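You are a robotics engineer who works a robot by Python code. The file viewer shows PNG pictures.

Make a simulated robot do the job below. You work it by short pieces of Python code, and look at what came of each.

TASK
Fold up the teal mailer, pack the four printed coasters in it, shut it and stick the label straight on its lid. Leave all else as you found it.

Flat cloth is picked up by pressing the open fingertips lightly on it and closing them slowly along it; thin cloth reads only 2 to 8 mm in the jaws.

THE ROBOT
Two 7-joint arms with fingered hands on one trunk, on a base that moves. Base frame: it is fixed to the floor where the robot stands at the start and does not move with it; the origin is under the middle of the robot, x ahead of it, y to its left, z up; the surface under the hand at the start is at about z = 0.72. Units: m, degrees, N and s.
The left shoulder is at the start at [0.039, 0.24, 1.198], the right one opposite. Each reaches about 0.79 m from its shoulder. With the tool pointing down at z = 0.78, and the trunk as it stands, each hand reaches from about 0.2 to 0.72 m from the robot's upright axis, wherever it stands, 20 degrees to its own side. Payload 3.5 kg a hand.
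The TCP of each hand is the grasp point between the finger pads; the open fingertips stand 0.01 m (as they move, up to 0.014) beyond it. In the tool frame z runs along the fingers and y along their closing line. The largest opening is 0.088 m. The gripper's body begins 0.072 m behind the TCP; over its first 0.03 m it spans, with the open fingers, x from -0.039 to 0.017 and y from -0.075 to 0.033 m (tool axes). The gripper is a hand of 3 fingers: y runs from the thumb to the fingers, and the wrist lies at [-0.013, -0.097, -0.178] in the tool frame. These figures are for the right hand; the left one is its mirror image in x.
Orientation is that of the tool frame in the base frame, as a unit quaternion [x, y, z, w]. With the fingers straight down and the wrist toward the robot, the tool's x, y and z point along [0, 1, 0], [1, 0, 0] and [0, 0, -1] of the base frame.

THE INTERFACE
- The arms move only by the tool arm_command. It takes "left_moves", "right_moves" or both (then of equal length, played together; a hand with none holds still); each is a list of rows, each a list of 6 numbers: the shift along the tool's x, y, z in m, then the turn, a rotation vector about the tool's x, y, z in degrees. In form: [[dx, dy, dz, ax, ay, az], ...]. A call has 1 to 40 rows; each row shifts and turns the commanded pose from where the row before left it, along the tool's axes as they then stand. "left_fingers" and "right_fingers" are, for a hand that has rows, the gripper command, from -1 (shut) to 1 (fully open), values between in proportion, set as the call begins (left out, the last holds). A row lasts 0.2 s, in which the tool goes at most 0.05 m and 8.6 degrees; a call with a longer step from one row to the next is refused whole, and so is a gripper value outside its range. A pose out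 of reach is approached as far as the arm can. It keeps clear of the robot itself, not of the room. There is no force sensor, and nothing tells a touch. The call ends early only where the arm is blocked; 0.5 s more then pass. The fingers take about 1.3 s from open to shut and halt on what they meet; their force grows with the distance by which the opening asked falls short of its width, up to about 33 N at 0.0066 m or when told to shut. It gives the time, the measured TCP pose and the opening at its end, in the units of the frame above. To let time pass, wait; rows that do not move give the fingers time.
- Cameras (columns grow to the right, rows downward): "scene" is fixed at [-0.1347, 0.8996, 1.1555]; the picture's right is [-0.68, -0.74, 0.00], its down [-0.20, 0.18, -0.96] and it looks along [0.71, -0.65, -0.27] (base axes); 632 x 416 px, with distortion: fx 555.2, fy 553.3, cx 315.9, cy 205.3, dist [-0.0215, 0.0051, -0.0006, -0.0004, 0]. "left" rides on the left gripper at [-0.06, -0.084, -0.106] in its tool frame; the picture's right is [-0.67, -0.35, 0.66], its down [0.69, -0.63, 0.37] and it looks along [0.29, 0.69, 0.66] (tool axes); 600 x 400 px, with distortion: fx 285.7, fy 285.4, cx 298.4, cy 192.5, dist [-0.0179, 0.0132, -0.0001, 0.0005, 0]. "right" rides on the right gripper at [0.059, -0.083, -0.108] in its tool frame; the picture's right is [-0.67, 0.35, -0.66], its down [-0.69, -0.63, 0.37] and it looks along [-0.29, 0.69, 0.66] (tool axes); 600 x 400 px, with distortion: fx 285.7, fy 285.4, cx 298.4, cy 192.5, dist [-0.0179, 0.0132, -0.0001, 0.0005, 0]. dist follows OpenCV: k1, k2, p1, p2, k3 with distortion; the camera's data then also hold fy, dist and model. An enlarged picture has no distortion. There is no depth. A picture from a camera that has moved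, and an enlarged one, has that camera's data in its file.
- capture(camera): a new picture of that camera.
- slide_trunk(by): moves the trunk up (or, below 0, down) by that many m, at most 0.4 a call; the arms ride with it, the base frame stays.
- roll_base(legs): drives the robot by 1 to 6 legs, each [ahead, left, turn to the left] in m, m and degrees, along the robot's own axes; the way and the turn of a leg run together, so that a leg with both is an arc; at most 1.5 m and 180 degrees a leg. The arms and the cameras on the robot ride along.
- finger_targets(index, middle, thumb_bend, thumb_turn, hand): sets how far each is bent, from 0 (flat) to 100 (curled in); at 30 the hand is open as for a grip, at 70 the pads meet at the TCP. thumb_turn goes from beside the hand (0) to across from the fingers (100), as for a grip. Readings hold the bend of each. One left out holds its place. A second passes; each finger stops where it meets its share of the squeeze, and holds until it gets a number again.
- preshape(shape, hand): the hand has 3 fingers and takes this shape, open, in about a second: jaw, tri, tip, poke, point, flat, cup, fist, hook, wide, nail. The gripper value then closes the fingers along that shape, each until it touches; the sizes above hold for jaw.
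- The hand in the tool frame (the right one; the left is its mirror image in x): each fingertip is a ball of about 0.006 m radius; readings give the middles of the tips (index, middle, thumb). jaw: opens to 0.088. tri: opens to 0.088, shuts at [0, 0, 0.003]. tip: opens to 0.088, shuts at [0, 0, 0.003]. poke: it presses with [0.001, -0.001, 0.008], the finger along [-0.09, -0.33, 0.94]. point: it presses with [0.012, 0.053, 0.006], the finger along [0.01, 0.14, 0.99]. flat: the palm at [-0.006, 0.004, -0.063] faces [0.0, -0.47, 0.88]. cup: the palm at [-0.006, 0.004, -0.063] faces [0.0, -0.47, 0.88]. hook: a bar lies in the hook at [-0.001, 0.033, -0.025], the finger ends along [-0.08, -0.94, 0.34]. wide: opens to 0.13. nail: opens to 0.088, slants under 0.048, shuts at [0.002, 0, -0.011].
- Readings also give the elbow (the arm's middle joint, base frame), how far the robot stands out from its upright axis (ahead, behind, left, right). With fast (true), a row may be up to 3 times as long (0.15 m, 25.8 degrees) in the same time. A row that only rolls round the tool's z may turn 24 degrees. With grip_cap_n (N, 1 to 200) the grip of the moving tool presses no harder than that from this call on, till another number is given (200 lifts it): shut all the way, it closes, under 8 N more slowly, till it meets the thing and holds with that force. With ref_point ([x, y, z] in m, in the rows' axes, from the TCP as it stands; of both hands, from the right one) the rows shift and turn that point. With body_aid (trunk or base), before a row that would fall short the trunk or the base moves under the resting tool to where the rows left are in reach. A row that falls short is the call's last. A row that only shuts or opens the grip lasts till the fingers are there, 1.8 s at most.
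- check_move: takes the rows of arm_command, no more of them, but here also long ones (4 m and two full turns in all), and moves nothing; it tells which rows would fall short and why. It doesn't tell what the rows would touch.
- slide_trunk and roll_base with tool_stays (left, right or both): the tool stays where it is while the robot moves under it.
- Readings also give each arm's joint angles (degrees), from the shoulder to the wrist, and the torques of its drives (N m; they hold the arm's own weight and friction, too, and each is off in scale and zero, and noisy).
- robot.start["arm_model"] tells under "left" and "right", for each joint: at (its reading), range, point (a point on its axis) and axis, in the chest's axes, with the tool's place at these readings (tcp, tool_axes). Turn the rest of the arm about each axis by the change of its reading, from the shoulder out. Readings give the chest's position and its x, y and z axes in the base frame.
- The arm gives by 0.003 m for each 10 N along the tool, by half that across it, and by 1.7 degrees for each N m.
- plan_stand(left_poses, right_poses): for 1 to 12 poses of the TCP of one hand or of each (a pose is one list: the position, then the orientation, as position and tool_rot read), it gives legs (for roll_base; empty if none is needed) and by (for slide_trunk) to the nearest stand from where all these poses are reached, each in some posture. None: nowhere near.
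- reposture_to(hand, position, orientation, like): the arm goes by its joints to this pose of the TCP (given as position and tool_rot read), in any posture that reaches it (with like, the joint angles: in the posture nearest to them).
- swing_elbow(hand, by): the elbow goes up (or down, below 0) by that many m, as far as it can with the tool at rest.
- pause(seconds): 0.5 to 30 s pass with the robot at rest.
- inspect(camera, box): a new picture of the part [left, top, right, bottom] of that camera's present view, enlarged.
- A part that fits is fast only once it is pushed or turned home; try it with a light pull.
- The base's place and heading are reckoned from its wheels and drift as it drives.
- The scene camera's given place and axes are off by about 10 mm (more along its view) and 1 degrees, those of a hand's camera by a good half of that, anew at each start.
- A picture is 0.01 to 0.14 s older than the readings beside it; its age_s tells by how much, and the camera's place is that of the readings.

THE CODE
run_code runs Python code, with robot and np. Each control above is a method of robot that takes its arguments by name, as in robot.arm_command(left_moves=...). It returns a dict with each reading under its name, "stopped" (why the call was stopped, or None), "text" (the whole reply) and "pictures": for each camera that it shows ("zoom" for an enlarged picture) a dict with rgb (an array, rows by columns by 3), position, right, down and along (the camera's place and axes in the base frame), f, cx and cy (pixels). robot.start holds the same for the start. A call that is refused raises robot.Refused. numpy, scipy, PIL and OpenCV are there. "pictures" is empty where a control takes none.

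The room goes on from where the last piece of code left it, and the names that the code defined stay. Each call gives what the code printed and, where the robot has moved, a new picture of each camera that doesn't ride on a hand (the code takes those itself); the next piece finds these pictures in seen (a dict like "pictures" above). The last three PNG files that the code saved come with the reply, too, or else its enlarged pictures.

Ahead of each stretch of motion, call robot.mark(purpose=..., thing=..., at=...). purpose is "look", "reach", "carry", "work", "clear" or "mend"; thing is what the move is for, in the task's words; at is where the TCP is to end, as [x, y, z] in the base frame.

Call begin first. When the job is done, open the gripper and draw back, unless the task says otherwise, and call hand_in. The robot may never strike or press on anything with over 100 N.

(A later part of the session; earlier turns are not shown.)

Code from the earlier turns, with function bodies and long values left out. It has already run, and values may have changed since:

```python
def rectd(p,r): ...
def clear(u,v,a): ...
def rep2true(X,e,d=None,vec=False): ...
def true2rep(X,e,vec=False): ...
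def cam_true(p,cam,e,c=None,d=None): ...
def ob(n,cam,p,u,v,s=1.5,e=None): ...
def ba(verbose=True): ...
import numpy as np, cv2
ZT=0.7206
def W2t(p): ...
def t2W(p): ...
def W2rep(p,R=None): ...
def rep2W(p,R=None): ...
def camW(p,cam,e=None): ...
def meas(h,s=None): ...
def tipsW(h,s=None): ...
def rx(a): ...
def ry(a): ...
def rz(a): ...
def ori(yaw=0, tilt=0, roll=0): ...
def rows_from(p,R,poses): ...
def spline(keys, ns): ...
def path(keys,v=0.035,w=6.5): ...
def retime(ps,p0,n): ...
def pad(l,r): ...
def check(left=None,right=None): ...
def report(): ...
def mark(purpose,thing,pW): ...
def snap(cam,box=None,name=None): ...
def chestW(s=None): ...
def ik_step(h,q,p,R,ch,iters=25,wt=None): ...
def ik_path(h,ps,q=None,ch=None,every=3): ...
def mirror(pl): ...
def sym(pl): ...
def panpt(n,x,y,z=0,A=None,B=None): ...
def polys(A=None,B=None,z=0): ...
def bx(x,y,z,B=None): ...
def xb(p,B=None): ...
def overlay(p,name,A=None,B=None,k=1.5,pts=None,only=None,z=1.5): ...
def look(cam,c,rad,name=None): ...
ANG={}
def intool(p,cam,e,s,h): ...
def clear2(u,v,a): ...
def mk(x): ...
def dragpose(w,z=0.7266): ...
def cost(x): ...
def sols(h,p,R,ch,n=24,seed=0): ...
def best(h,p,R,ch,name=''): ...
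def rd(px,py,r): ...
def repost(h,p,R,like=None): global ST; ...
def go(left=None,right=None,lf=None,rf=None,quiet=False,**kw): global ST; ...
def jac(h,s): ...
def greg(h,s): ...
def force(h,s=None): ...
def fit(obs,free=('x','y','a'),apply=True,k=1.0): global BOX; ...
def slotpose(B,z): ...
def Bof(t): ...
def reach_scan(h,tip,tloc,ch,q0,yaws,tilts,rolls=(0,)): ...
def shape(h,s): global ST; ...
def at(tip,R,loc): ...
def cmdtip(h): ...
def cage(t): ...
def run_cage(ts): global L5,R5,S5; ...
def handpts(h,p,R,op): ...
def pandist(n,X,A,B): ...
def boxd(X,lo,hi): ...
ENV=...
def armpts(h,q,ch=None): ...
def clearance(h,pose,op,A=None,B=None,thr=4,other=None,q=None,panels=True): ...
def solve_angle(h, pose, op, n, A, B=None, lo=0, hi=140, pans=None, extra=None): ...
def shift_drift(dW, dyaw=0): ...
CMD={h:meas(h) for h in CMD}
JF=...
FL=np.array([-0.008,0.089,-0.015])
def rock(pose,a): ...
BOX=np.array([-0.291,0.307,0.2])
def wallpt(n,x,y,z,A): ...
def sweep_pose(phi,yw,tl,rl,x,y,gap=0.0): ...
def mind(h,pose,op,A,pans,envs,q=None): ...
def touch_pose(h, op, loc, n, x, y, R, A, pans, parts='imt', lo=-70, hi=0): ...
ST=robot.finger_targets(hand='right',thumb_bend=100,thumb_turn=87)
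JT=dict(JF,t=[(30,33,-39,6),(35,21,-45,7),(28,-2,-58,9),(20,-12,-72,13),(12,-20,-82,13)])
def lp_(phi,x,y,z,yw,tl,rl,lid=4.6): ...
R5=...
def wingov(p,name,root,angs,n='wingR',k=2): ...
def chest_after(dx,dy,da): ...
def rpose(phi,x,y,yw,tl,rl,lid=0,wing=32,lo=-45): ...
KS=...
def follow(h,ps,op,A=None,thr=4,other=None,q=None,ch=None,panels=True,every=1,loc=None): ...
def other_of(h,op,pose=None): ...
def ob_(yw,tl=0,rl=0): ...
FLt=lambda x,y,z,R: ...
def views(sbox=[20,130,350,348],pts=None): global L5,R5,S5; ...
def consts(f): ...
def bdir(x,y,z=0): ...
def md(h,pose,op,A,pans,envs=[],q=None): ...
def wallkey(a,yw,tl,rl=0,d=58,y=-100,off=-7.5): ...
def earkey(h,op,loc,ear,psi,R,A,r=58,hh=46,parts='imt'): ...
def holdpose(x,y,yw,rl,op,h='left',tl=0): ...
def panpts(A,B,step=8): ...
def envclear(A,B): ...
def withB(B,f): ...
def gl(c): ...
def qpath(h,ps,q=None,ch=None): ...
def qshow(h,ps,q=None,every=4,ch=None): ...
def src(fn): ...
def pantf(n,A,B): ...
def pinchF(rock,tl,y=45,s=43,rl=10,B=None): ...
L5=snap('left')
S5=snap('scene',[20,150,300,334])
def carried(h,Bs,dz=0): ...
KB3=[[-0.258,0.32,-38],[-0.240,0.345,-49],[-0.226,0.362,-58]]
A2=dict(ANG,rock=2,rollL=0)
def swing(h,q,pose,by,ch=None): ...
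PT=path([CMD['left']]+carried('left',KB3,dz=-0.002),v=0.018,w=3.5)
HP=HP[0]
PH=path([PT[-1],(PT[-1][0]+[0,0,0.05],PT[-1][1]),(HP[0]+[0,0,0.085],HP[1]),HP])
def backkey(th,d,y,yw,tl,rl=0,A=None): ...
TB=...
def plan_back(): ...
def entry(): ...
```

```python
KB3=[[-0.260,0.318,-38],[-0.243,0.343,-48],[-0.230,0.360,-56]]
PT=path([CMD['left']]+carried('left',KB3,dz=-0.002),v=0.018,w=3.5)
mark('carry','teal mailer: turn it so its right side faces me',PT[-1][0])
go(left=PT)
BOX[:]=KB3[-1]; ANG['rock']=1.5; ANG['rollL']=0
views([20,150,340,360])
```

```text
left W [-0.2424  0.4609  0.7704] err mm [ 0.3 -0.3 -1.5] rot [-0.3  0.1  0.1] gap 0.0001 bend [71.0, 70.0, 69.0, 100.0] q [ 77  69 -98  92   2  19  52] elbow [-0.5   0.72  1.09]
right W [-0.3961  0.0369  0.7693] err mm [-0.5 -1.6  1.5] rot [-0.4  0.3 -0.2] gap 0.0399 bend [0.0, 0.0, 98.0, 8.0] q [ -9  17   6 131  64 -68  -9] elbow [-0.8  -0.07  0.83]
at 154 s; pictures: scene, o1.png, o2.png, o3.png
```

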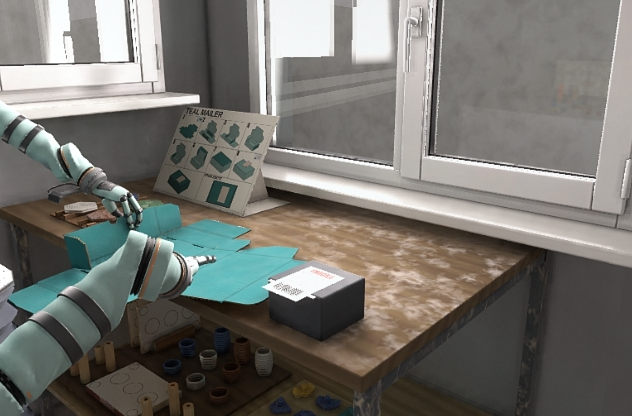

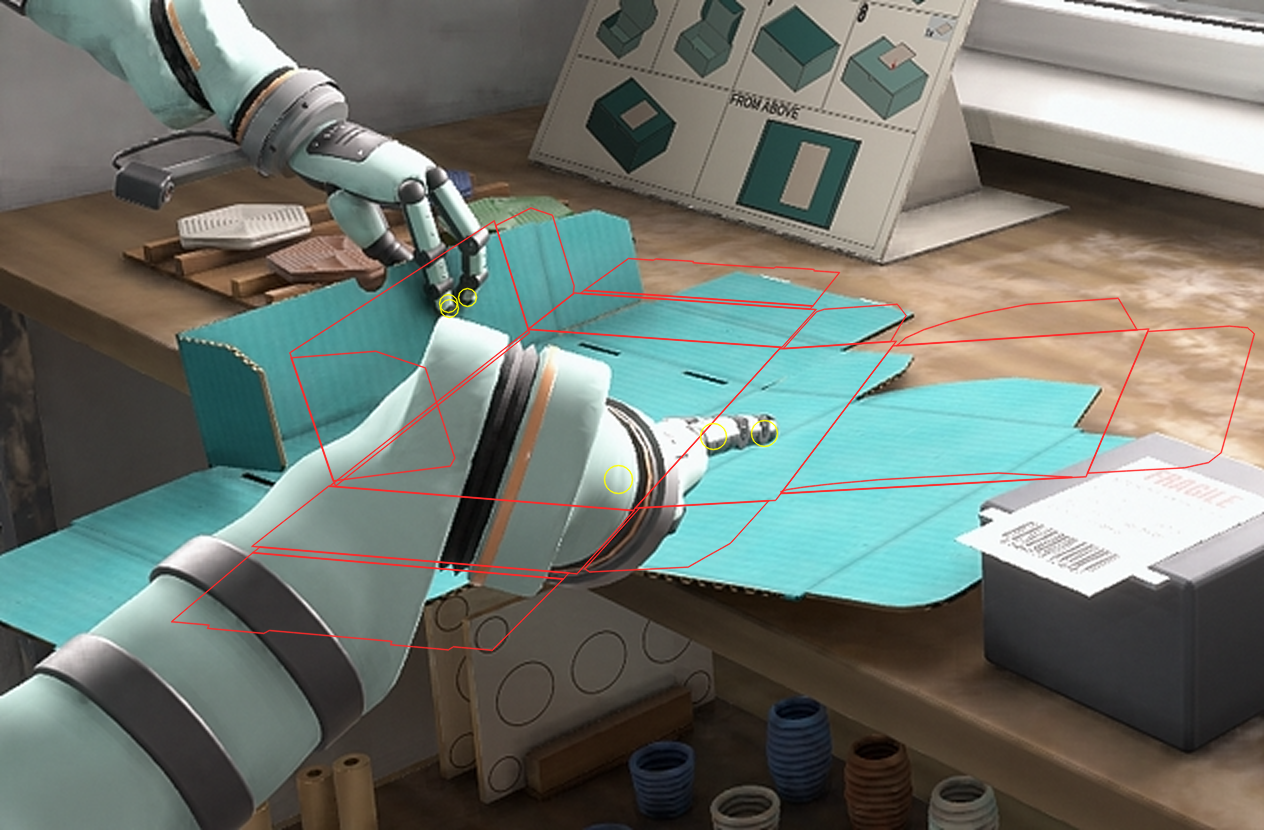

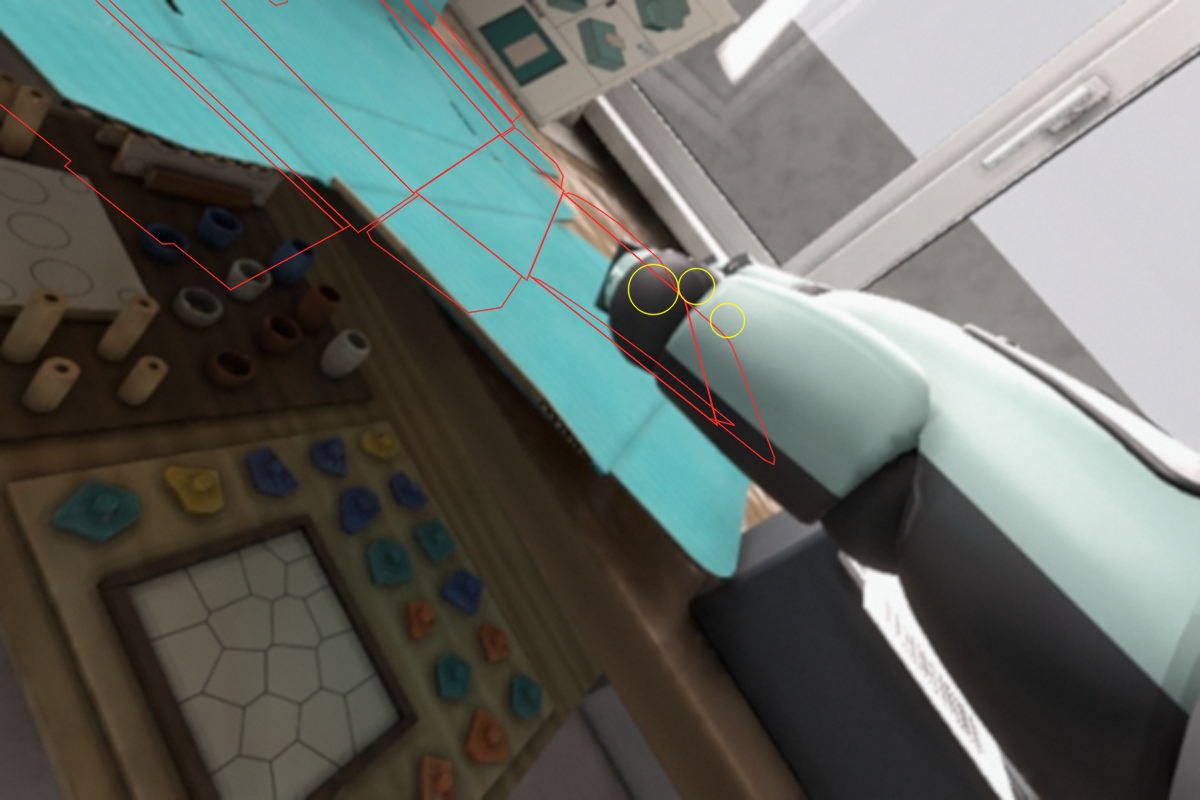

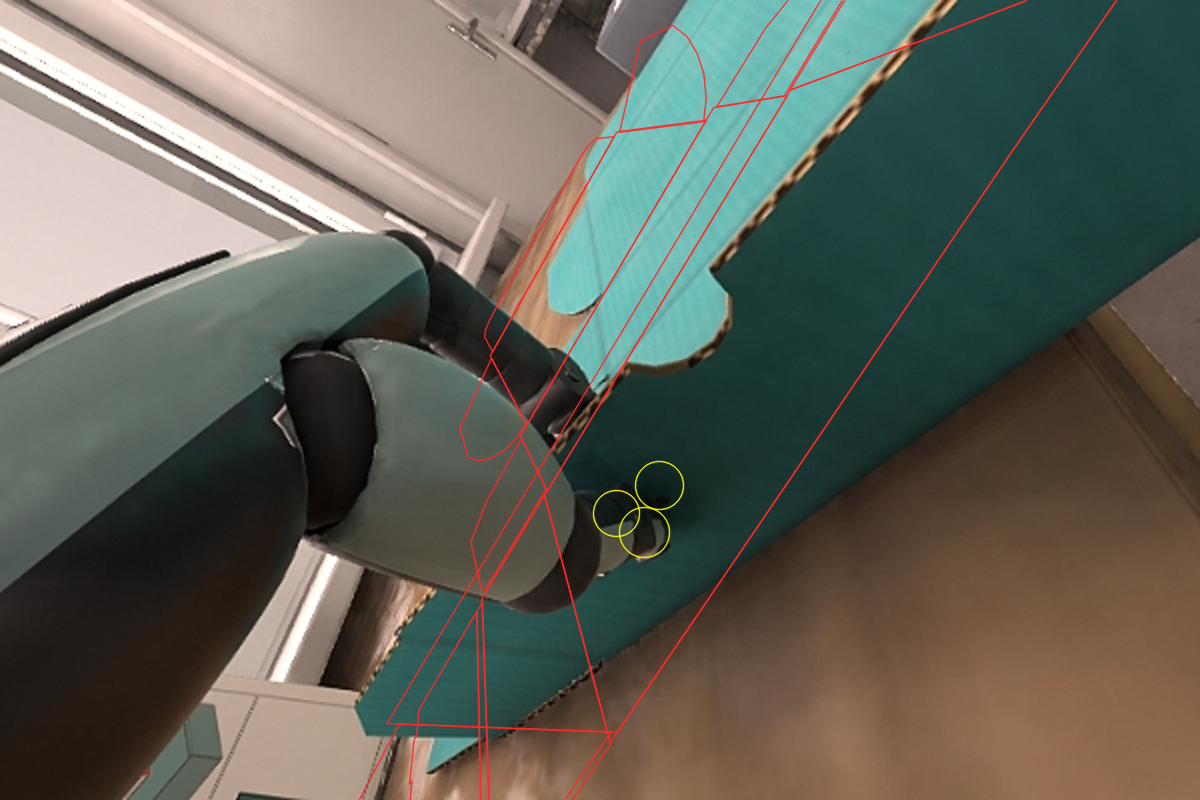

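```python
BOX[:]=[-0.268,0.362,-78]
print(fit([(S5,'inL',(-73.5,274,1.5),(738,273)),(S5,'inL',(73.5,274,1.5),(912,316)),(S5,'earBL',(134,195,1.5),(912,356)),(S5,'wingL',(279,176,1.5),(1101,386)),(S5,'front',(-152,-120,0),(179,338)),(S5,'base',(-79.5,-123,1.5),(210,467)),(S5,'sideR',(-80,-196,1.5),(78,519)),(S5,'earFL',(-134,195,0),(628,217)),(R5,'lid',(305,-111.5,1.5),(607,472)),(L5,'earFL',(-134,195,0),(367,735)),(L5,'inL',(-73.5,274,0),(428,772))],free=('x','y','a','rock','front','back'),k=2))
print(xb(meas('left')[0]),envclear(ANG,BOX))
overlay(S5,'o1.png',k=2)
Z=snap('right',[300,190,450,310]); overlay(Z,'o2.png',k=2)
```

```text
{'x': -271.9, 'y': 367.9, 'a': -79.4, 'rock': 1.8, 'front': 76.2, 'back': 8.3} res mm [[-0.2, -0.5], [2.4, -0.6], [2.2, 1.7], [2.8, 0.2], [-1.3, -2.4], [-1.7, 0.8], [-1.8, -0.6], [-0.2, 2.8], [0.7, -0.8], [0.2, -0.9], [-0.0, 2.6]]
({'pitch': 0, 'back': np.float64(8.32600658749515), 'lid': 0, 'front': np.float64(76.20385949290926), 'wingR': np.float64(25.328757300903657), 'earFR': 82, 'rock': np.float64(1.8005239226125964), 'rollL': 0}, array([ -0.27190317,   0.36786613, -79.35720517]))
[-85.95542188  46.18589094  49.8       ] disp-tuck:7 label-tuck:45 minX -0.555
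at 154 s; pictures: o1.png, o2.png
```

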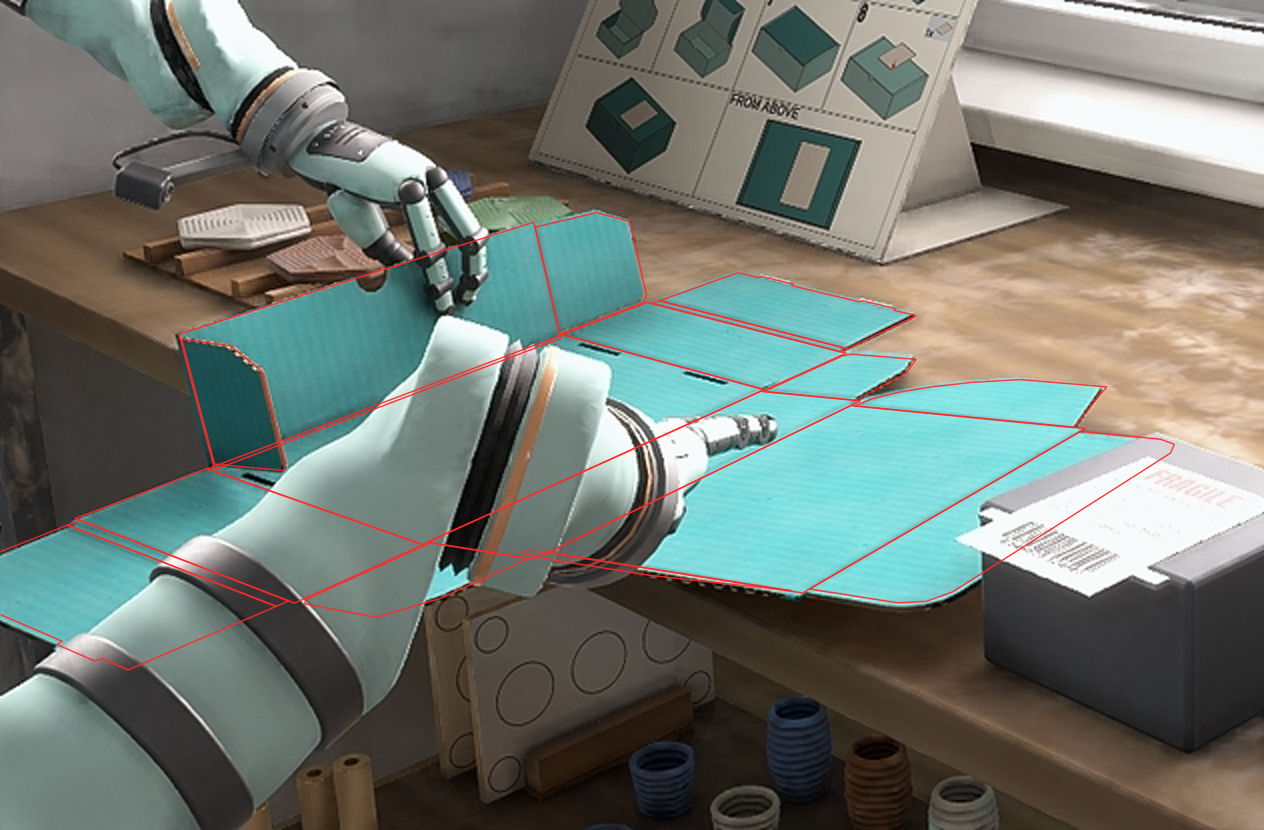

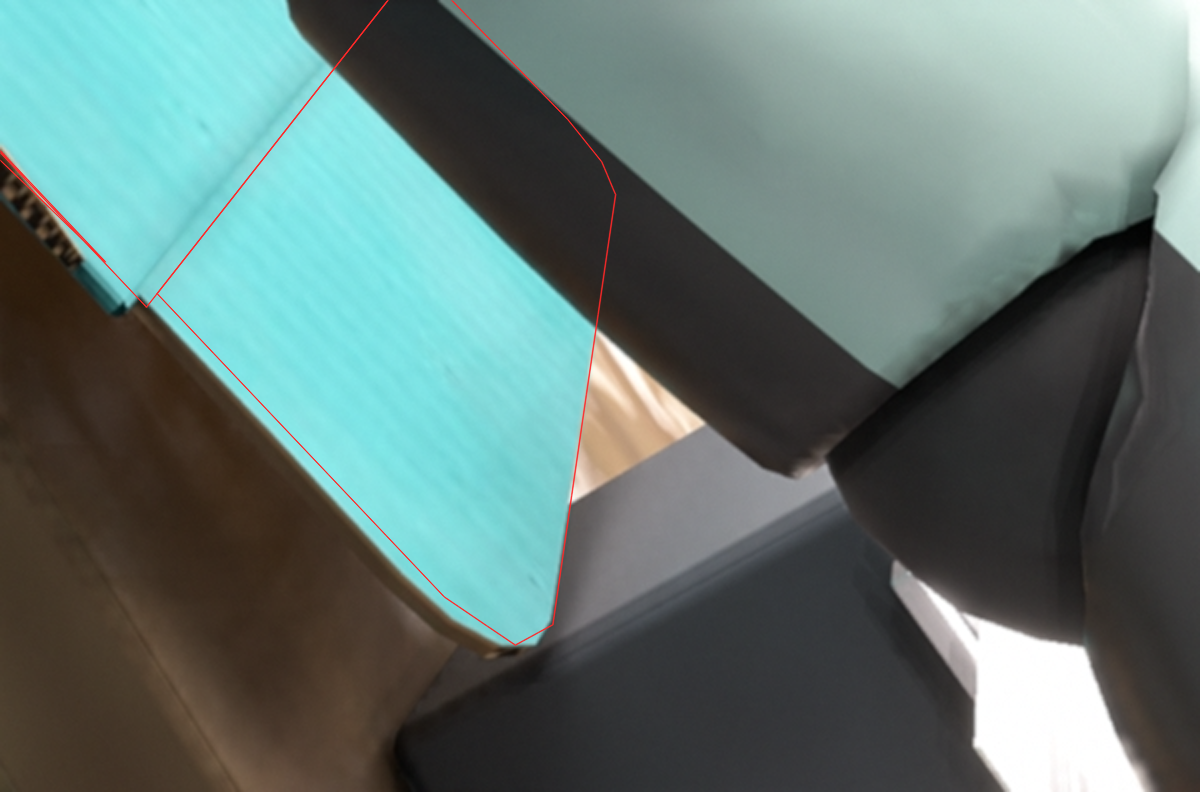

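```python
AF=dict(ANG,rock=0); AR=dict(ANG,rock=8)
HP=holdpose(-25,28,42,-22,1.0,tl=2.5)[0]
pL,RL=CMD['left']
KL=[(pL,RL),(pL-RL.apply([0,0,0.03]),RL),(bx(-88,46,112),ob_(14,14,2)),(bx(-48,38,112),ob_(32,6,-13)),(HP[0]+bdir(4,6,62),HP[1]),(HP[0]+bdir(2,2,20),HP[1]),HP]
PL=path(KL,v=0.028)
AL=[dict(ANG,rock=float(np.clip((p[0][2]-HP[0][2])*1000/2.4,0,8))) for p in PL]
ql=follow('left',PL,1.0,A=AL,thr=9,every=1)
TB=[(8,130,-99,84,40),(20,128,-97,88,40),(40,118,-88,98,38),(65,98,-75,109,31),(90,80,-60,114,20),(115,66,-42,112,6),(135,60,-28,106,-5),(150,58,-22,102,-10)]
ks=[backkey(*t) for t in TB]
pre=[FLt(235,-215,55,ob_(95,32,0)),FLt(215,-205,8,ob_(86,39,0)),FLt(210,-140,3,ob_(84,40,0)),FLt(210,-101,5,ob_(84,40,0))]
PR=path([CMD['right']]+pre,v=0.03)
print(xb(tipsW('right')[1]))
qr=follow('right',PR,JT,A=AR,loc=FL,thr=14)
follow('right',[k[0] for k in ks],JT,A=[k[1] for k in ks],q=qr,loc=FL,thr=10,other=handpts('left',*HP,1.0))
for k in ks[5:]: print(clearance('left',HP,1.0,A=k[1],thr=5))
```

```text
0 [-93  41  65] [  78   71 -100   94    2   20   52]  
1 [-95  39  79] [  81   73 -101   97    1   19   54]  
2 [-92  43  99] [  90   73 -109   97    0   20   62]  
3 [-88  46 112] [  99   70 -117   96    0   22   71]  
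4 [-81  45 112] [ 102   68 -121   95    2   21   77]  
5 [-71  43 112] [ 105   66 -125   96    5   19   84]  
6 [-59  40 112] [ 108   63 -127   96    8   16   91]  
7 [-48  38 112] [ 110   61 -129   96   12   14   96]  t0-front:5
8 [-37  36 106] [ 109   58 -130   95   15   14   99]  t0-front:3
9 [-26  35  92] [ 106   56 -128   93   18   13  102]  
10 [-21  34  75] [ 103   55 -126   91   19   13  102]  
11 [-22  33  55] [  99   54 -124   89   19   12  100]  
12 [-23  30  33] [  95   53 -122   87   18   11   98]  t0-base:2 palm-front:7
13 [-25  28  13] [  91   52 -119   85   18   11   97]  t0-base:1 t-table:4 i0-base:6 m0-base:0 m-table:3
[ 285.3263862  -107.78799776   96.73200588]
0 [ 272 -142   90] [-19  12   4 135  60 -60 -16]  
1 [ 261 -172   84] [-27   7   1 137  57 -52 -25]  
2 [ 251 -195   75] [-35   5  -3 137  57 -42 -34]  
3 [ 242 -209   66] [-39   4  -7 134  57 -32 -43]  
4 [ 235 -215   55] [-41   4 -11 131  58 -22 -51]  
5 [ 228 -214   39] [-40   6 -17 125  59  -8 -60]  
6 [ 221 -211   19] [-35  11 -24 117  57  10 -65]  
7 [ 215 -205    8] [-32  11 -27 112  54  18 -65]  
8 [ 211 -189    5] [-30   8 -26 110  54  17 -66]  
9 [ 210 -164    4] [-27   3 -24 108  55  14 -68]  m0-wingR:14
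10 [ 210 -140    3] [-24  -1 -21 106  56  11 -70]  i0-wingR:9 m0-wingR:4
11 [ 210 -120    3] [-21  -4 -19 104  57   7 -71]  i0-lid:11 i0-wingR:-0 m0-lid:2 m0-wingR:-5
12 [ 210 -101    5] [-19  -8 -16 103  58   4 -72]  t5-earBR:14 i0-lid:-6 i3-wingR:-6 m3-lid:-5 m5-wingR:-6 m-table:10
0 [209 -99  12] [-20 -10 -14 104  58   1 -73]  i2-lid:-1 i2-wingR:-1 m3-lid:0 m4-wingR:1
1 [204 -97  34] [-22 -14 -11 109  60 -12 -71]  i2-lid:-1 i2-wingR:-0 m4-lid:4 m5-wingR:5
2 [181 -88  64] [-21 -19  -6 117  55 -35 -59]  t5-earBR:10 i0-lid:-0 i4-wingR:0 m0-lid:10
3 [138 -75  82] [-15 -21  -7 123  47 -58 -42]  t5-earBR:10 i0-lid:-1 i8-wingR:4
4 [ 98 -60  81] [ -7 -22 -11 125  34 -76 -23]  t0-wingR:9 i0-back:5 i0-lid:-1
5 [ 67 -42  69] [  3 -23 -18 120  20 -94   2]  t0-lid:5 t0-wingR:5 i0-back:0 i0-lid:-0 m0-back:10
6 [ 46 -28  53] [  14  -23  -22  111   16 -108   25]  i0-back:-0 i0-lid:-1 m0-back:6
7 [ 34 -22  38] [  19  -23  -23  105   17 -113   37]  i0-back:-0 i0-lid:-0 m0-back:2
t0-base:1 t-table:4 m0-base:0 m-table:3
t0-base:1 t-table:4 m0-base:0 m-table:3 wrist-lid:1 wrist-tuck:0 cam-lid:3
t0-base:1 t21-lid:-13 t-table:4 i7-back:4 i11-lid:-7 m0-base:0 m14-lid:-7 m-table:3 palm-lid:-17 wrist-lid:-23 wrist-tuck:-26
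at 154 s; pictures: none, as the robot has not moved
```

```python
KB4=[[-0.250,0.369,-71],[-0.231,0.368,-63]]
for B in KB4: print(envclear(ANG,np.array(B)))
PT=path([CMD['left']]+carried('left',KB4),v=0.015,w=2.5)
mark('carry','teal mailer: set it further onto the table',PT[-1][0])
go(left=PT)
BOX[:]=KB4[-1]
S5=snap('scene',[0,150,340,374]); overlay(S5,'o1.png',k=2); R5=snap('right'); overlay(R5,'o2.png',k=2)
```

```text
disp-tuck:8 label-tuck:46 card-inL:49 minX -0.533
disp-tuck:20 rack-inL:55 card-inL:28 minX -0.508
left W [-0.2292  0.4642  0.7723] err mm [ 0.  -1.6  0.4] rot [-0.   0.1  0. ] gap 0.0001 bend [72.0, 70.0, 69.0, 100.0] q [ 69  70 -88  99  12  -3  58] elbow [-0.51  0.74  1.07]
right W [-0.3963  0.0368  0.7693] err mm [-0.7 -1.7  1.5] rot [-0.4  0.3 -0.2] gap 0.0399 bend [0.0, 0.0, 98.0, 8.0] q [ -9  17   6 131  64 -68  -9] elbow [-0.8  -0.07  0.83]
at 156 s; pictures: scene, o1.png, o2.png
```

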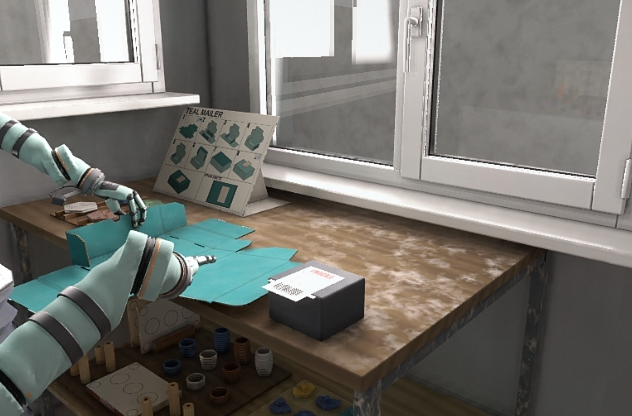

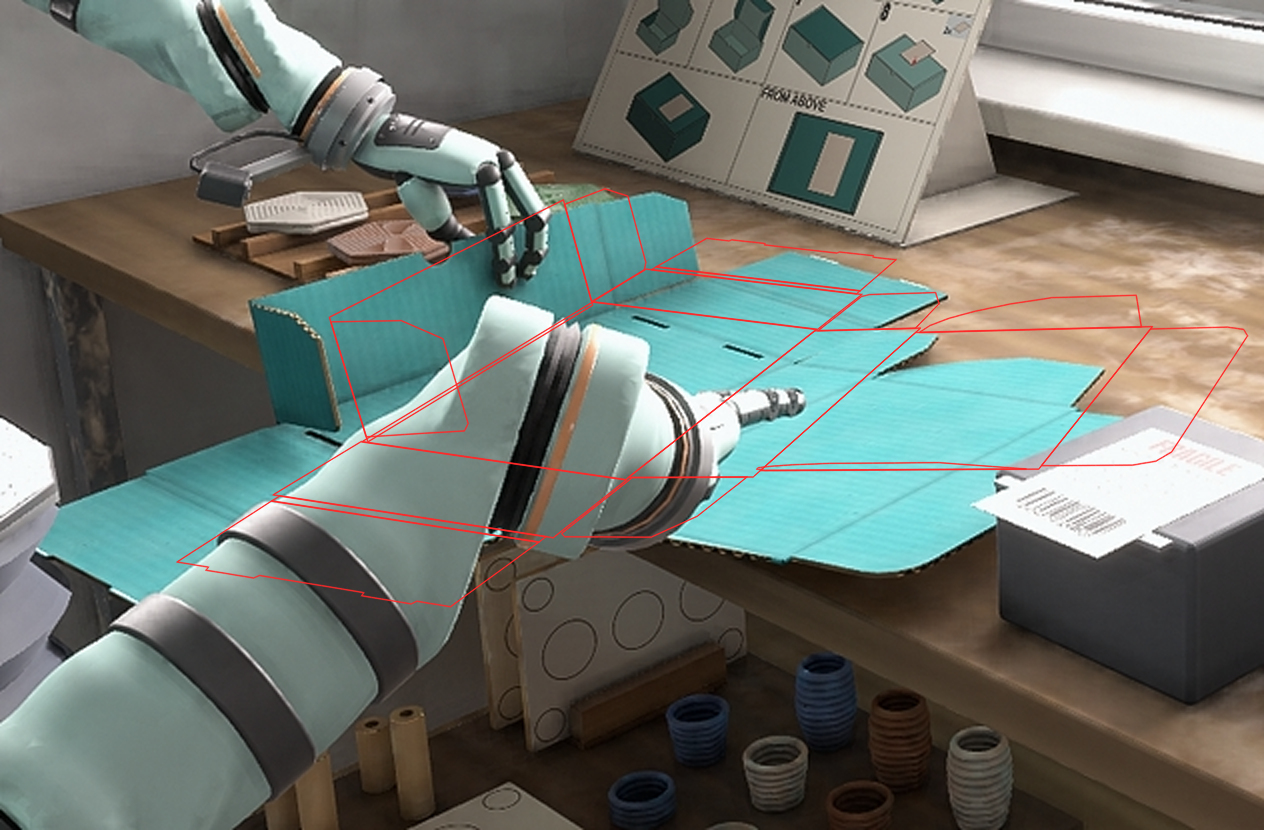

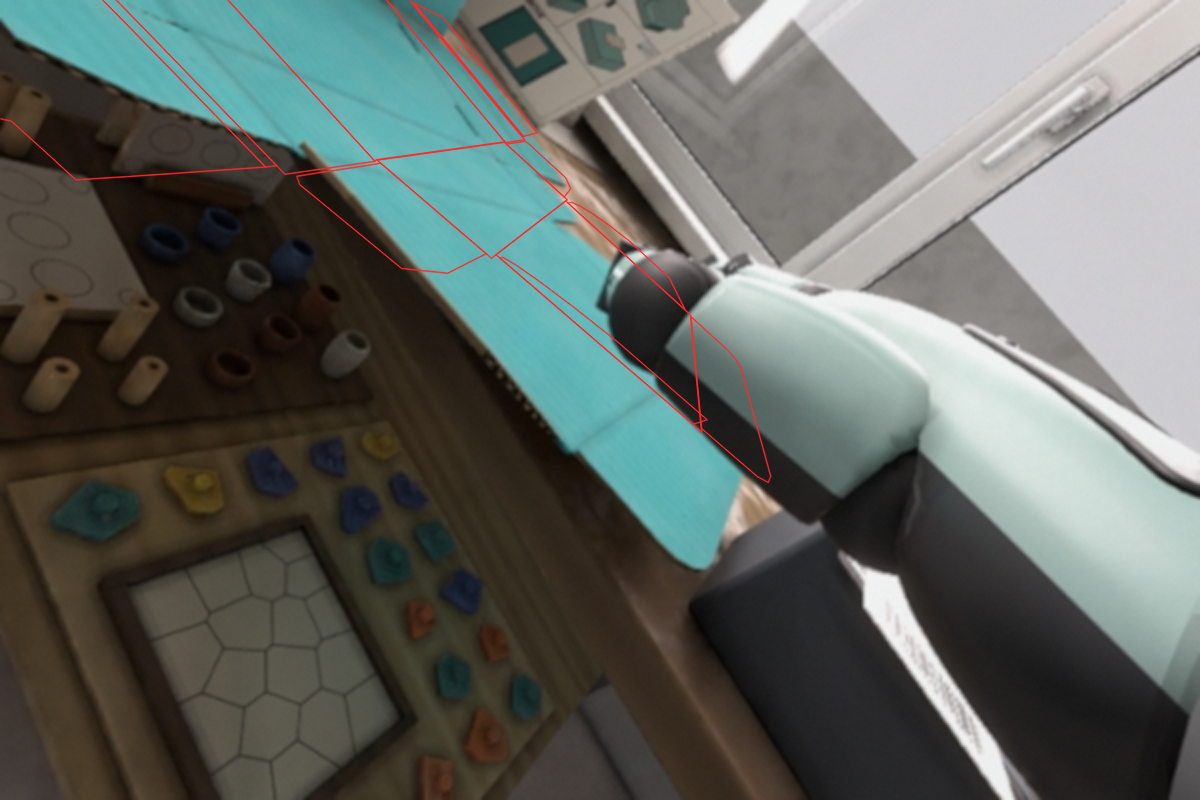

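```python
BOX[:]=[-0.262,0.372,-82]
print(fit([(S5,'inL',(-73.5,274,1.5),(787,253)),(S5,'inL',(73.5,274,1.5),(946,295)),(S5,'earBL',(134,195,1.5),(936,336)),(S5,'wingL',(279,176,1.5),(1104,368)),(S5,'front',(-152,-120,0),(251,302)),(S5,'base',(-79.5,-123,1.5),(279,424)),(S5,'inR',(-73.5,-274,1.5),(36,549)),(S5,'earFL',(-134,195,0),(686,201)),(R5,'lid',(305,-111.5,1.5),(574,450)),(R5,'wingR',(279,-176,1.5),(303,146))],free=('x','y','a','rock','front','back','rollR'),k=2))
hitch=xb(meas('left')[0]); print(hitch,envclear(ANG,BOX),ST['left_fingertips'])
L5=snap('left'); overlay(L5,'o3.png',k=2,pts=tipsW('left')); overlay(S5,'o1.png',k=2)
def about(a,hW=None,hb=None):
    hW=meas('left')[0] if hW is None else hW; hb=hitch if hb is None else hb
    c=hW[:2]-rz(a).apply([hb[0]/1000,hb[1]/1000,0])[:2]; return np.array([c[0],c[1],a])
for a in (-75,-68,-62,-58): print(np.round(about(a),3),envclear(ANG,about(a)))
print(xb(panpt('wingR',250,-176,0)))
```

```text
{'x': -269.0, 'y': 380.7, 'a': -88.2, 'rock': -1.8, 'front': 77.1, 'back': 8.4, 'rollR': 1.7} res mm [[18.8, 0.5], [9.6, -3.7], [0.4, -4.5], [-8.6, -10.2], [-7.4, 5.7], [-6.5, 5.9], [-28.0, -10.0], [9.1, 4.0], [-11.5, -15.7], [18.9, 23.3]]
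({'pitch': 0, 'back': np.float64(8.41514779632897), 'lid': 0, 'front': np.float64(77.08750038227186), 'wingR': np.float64(25.328757300903657), 'earFR': 82, 'rock': np.float64(-1.8135975356087053), 'rollL': 0, 'rollR': np.float64(1.7293538991056951)}, array([ -0.26897414,   0.38066379, -88.15306267]))
[-82.16420835  42.46891576  51.7       ] disp-tuck:31 label-tuck:52 minX -0.548 [[-0.0055, -0.0022, 0.0023], [0.0072, 0.0057, 0.0041], [0.0055, -0.0056, 0.0013]]
[ -0.249   0.374 -75.   ] disp-tuck:13 label-tuck:37 card-inL:51 minX -0.533
[ -0.238   0.372 -68.   ] disp-tuck:15 label-tuck:39 card-inL:35 minX -0.519
[ -0.228   0.372 -62.   ] disp-tuck:30 rack-inL:48 card-inL:23 minX -0.504
[ -0.222   0.372 -58.   ] disp-tuck:55 rack-inL:33 card-inL:20 minX -0.493
[ 242.3881088  -171.4002071    57.49557728]
at 156 s; pictures: o3.png, o1.png
```

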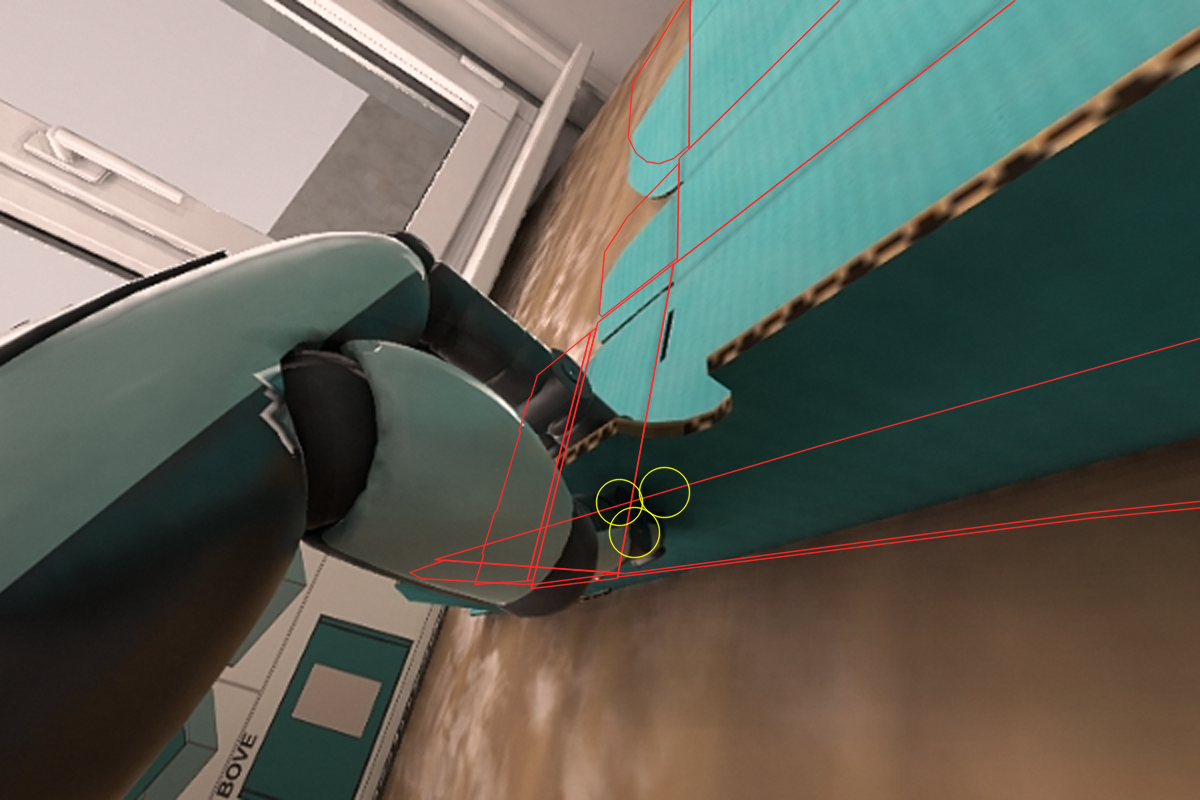

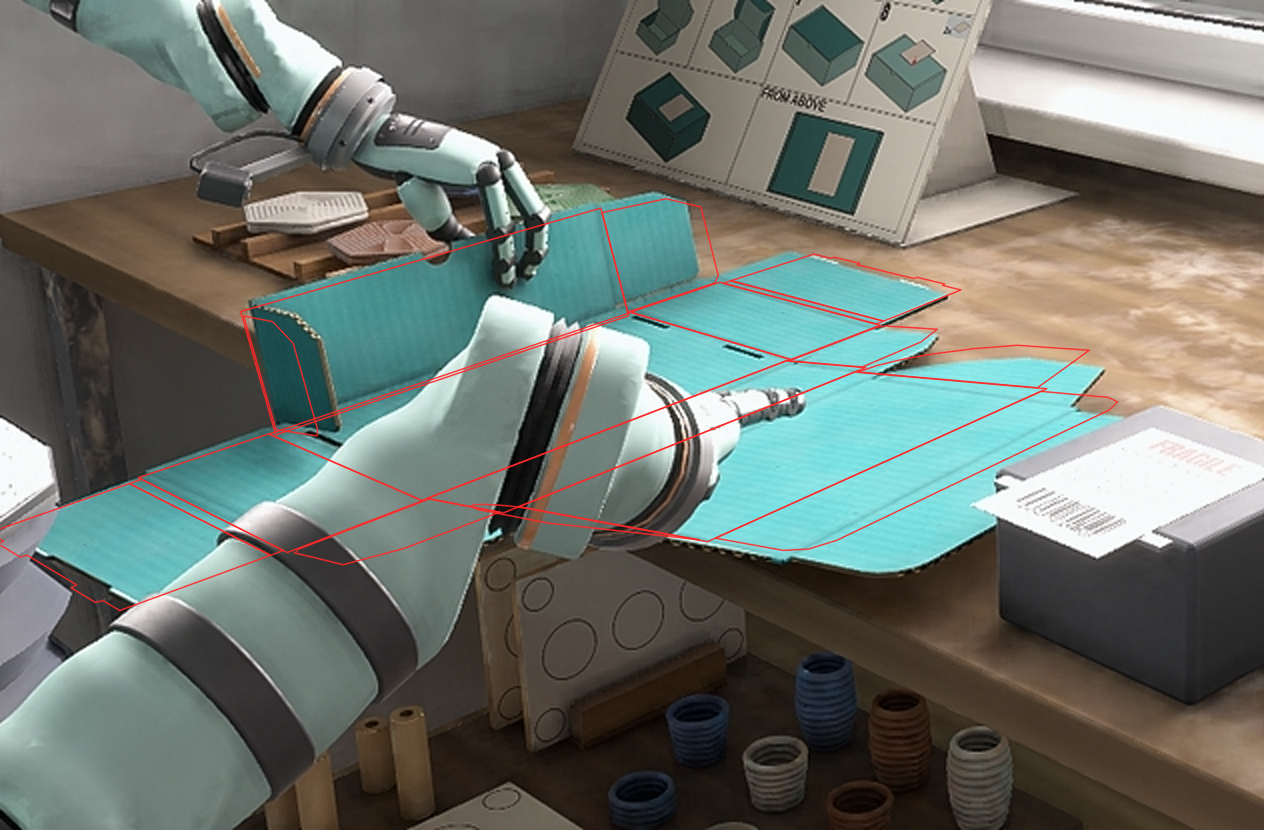

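```python
BOX[:]=[-0.262,0.372,-82]; ANG['rollR']=0; ANG['rock']=2
print(fit([(S5,'inL',(-73.5,274,1.5),(787,253)),(S5,'inL',(73.5,274,1.5),(946,295)),(S5,'earBL',(134,195,1.5),(936,336)),(S5,'wingL',(279,176,1.5),(1104,368)),(S5,'front',(-152,-120,0),(251,302)),(S5,'base',(-79.5,-123,1.5),(279,424)),(S5,'inR',(-73.5,-274,1.5),(36,549)),(S5,'earFL',(-134,195,0),(686,201)),(R5,'lid',(305,-111.5,1.5),(574,450))],free=('x','y','a','rock','front','back'),k=2))
hitch=xb(meas('left')[0]); print(hitch,envclear(ANG,BOX))
overlay(R5,'o2.png',k=2)
for a in (-75,-68,-62,-58): print(np.round(about(a),3),envclear(ANG,about(a)))
print(xb(panpt('wingR',250,-176,0)))
def wingpush(a,yw,back=0):
    return withB(about(a),lambda:FLt(250,-168-back,33,ob_(yw,2,0)))
a0=BOX[2]
KR=[CMD['right'],at(bx(262,-190,85),ob_(108,10,0),FL),wingpush(a0,105,back=22),wingpush(a0,105),wingpush(-72,100),wingpush(-61,93)]
PR=path(KR,v=0.022)
follow('right',PR,JT,loc=FL,thr=10,every=2)
print(clearance('right',KR[3],JT,thr=15))
```

```text
{'x': -258.7, 'y': 380.7, 'a': -81.3, 'rock': 0.1, 'front': 77.5, 'back': 4.6} res mm [[-2.1, 1.0], [-0.6, -3.4], [3.2, -1.8], [5.5, 0.8], [3.7, 2.9], [3.2, 4.0], [-8.7, -10.8], [-3.7, 4.0], [0.8, -0.4]]
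({'pitch': 0, 'back': np.float64(4.571080378495518), 'lid': 0, 'front': np.float64(77.46931231613168), 'wingR': np.float64(25.328757300903657), 'earFR': 82, 'rock': np.float64(0.14130403193806237), 'rollL': 0, 'rollR': 0}, array([ -0.25874695,   0.38074372, -81.2902279 ]))
[-77.97046283  41.86130496  51.7       ] disp-tuck:20 card-inL:58 minX -0.541
[ -0.249   0.378 -75.   ] disp-tuck:14 label-tuck:59 card-inL:49 minX -0.533
[ -0.239   0.376 -68.   ] disp-tuck:16 card-inL:34 minX -0.520
[ -0.23    0.376 -62.   ] disp-tuck:32 rack-inL:44 card-inL:23 minX -0.506
[ -0.223   0.376 -58.   ] disp-tuck:57 rack-inL:30 card-inL:21 minX -0.495
[ 247.36310176 -169.79948218   42.18035179]
0 [ 290 -138   96] [-14  16   5 136  62 -69  -8]  
2 [ 275 -174   93] [-20  14   2 143  58 -74  -3]  
4 [ 262 -190   85] [-21  10  -1 144  52 -84   4] ERR 0.031 
6 [ 250 -190   33] [-20   3  -6 143  42 -90   6]  
8 [ 255 -152   33] [-11   2  -4 138  44 -95   8]  i2-wingR:-6 m4-wingR:-6
10 [ 272 -126   33] [ -5   6   1 133  51 -97   8]  i0-wingR:1 m0-wingR:1
12 [286 -96  33] [  2   8   4 127  56 -99   7]  t1-wingR:5 m0-lid:8
14 [297 -60  33] [  9  11   5 119  60 -99   5]  m0-lid:7 m0-tuck:9
15 [302 -41  33] [ 13  12   6 115  61 -99   4]  m0-lid:7 m0-tuck:7
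i0-wingR:5 m2-wingR:-1
at 156 s; pictures: o2.png
```

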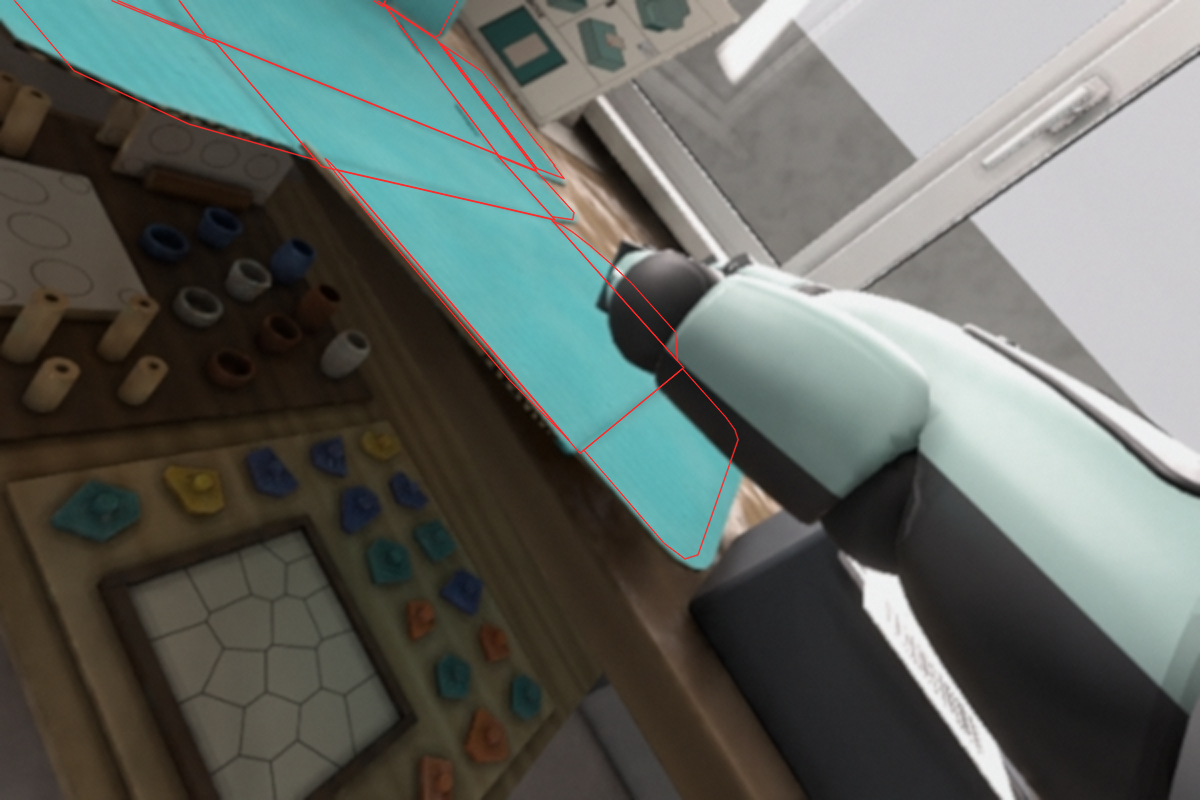

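```python
ANG['back']=8.3; ANG['rock']=2
print(fit([(S5,'inL',(-73.5,274,1.5),(787,253)),(S5,'inL',(73.5,274,1.5),(946,295)),(S5,'earBL',(134,195,1.5),(936,336)),(S5,'wingL',(279,176,1.5),(1104,368)),(S5,'front',(-152,-120,0),(251,302)),(S5,'base',(-79.5,-123,1.5),(279,424)),(S5,'sideR',(-80,-196,1.5),(150,467)),(S5,'earFL',(-134,195,0),(686,201)),(R5,'lid',(305,-111.5,1.5),(574,450))],free=('x','y','a','rock','front','back'),k=2))
hitch=xb(meas('left')[0]); print(hitch,envclear(ANG,BOX))
for a in (-68,-62,-60): print(np.round(about(a),3),envclear(ANG,about(a)))
wt=xb(panpt('wingR',250,-176,0)); print(wt)
def wingpush(a,yw,tl,back=0):
    return withB(about(a),lambda:FLt(252,wt[1]+4-back,wt[2]-11,ob_(yw,tl,0)))
a0=BOX[2]
KR=[CMD['right'],at(bx(268,-160,80),ob_(114,20,0),FL),at(bx(256,-186,58),ob_(114,14,0),FL),wingpush(a0,112,8,back=16),wingpush(a0,110,6),wingpush(-72,100,5),wingpush(-61,90,5)]
PR=path(KR,v=0.022)
follow('right',PR,JT,loc=FL,thr=10,every=2)
print(clearance('right',KR[4],JT,thr=15))
check(right=PR)
```

```text
{'x': -264.3, 'y': 378.8, 'a': -82.5, 'rock': 1.8, 'front': 79.0, 'back': 7.7} res mm [[-0.1, -1.0], [0.2, -0.4], [1.6, 0.3], [2.4, 0.3], [0.9, -0.9], [-2.3, 0.5], [-0.4, 0.5], [-1.0, 1.2], [-0.5, -1.5]]
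({'pitch': 0, 'back': np.float64(7.666600968410981), 'lid': 0, 'front': np.float64(78.9900368122726), 'wingR': np.float64(25.328757300903657), 'earFR': 82, 'rock': np.float64(1.7729300024693875), 'rollL': 0, 'rollR': 0}, array([ -0.26427194,   0.37882908, -82.48369452]))
[-80.0009269   45.95619514  51.7       ] disp-tuck:21 label-tuck:55 minX -0.546
[ -0.242   0.373 -68.   ] disp-tuck:13 label-tuck:53 card-inL:39 minX -0.523
[ -0.232   0.372 -62.   ] disp-tuck:28 rack-inL:48 card-inL:26 minX -0.509
[ -0.229   0.372 -60.   ] disp-tuck:39 rack-inL:41 card-inL:24 minX -0.503
[ 246.31176351 -169.79948218   46.45466549]
0 [ 290 -116   93] [-12  16   4 133  63 -66 -11]  
2 [ 275 -146   85] [-18  15   3 136  62 -65 -14]  
4 [ 262 -177   71] [-24  13   0 140  59 -65 -15]  
6 [ 252 -182   35] [-23   9  -4 140  50 -77  -5]  m0-wingR:9
8 [ 257 -151   35] [-15   7  -3 138  48 -86   3]  i3-wingR:-5 m7-wingR:-7
10 [ 277 -119   35] [ -7   9   0 133  53 -90   5]  i0-wingR:1 m0-lid:8 m0-wingR:2
12 [291 -85  35] [  0  11   3 127  56 -91   5]  t5-wingR:2 m0-lid:5
14 [302 -48  35] [  6  13   4 120  57 -91   5]  i0-lid:9 m0-lid:3 m0-tuck:4
15 [306 -29  35] [ 10  13   4 116  58 -91   4]  i0-lid:9 m0-lid:3 m0-tuck:3
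i0-wingR:5 m3-wingR:-0
every row is in reach
right fingertips at the last pose, as now bent (base frame): [[0.644, 0.398, 0.762], [0.634, 0.38, 0.758], [0.633, 0.449, 0.775]]
at 156 s; pictures: scene
```

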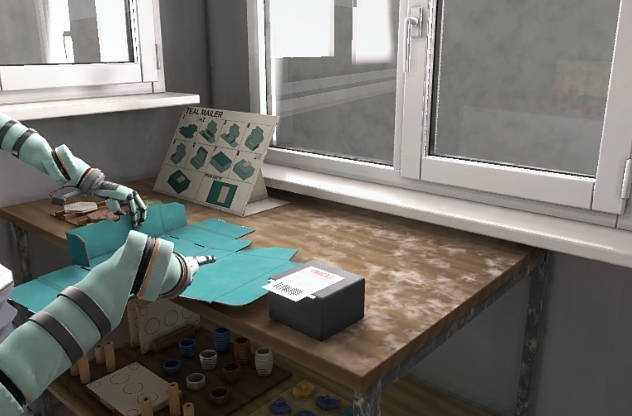

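```python
mark('work','teal mailer: push it round onto the table',PR[-1][0])
BEND=about(-61)
go(right=PR)
BOX[:]=BEND
views([0,150,340,374])
```

```text
left W [-0.23    0.4633  0.7712] err mm [-0.8 -2.4 -0.7] rot [-0.1  0.   0. ] gap 0.0001 bend [71.0, 71.0, 68.0, 100.0] q [ 69  70 -88  99  12  -3  58] elbow [-0.51  0.74  1.07]
right W [-0.3322  0.0341  0.735 ] err mm [ 1.5 -1.6  1.6] rot [-0.3 -0.1  0.1] gap 0.04 bend [0.0, 0.0, 99.0, 8.0] q [ 10  20   0 117  59 -87   9] elbow [-0.7  -0.07  0.82]
at 160 s; pictures: scene, o1.png, o2.png, o3.png
```

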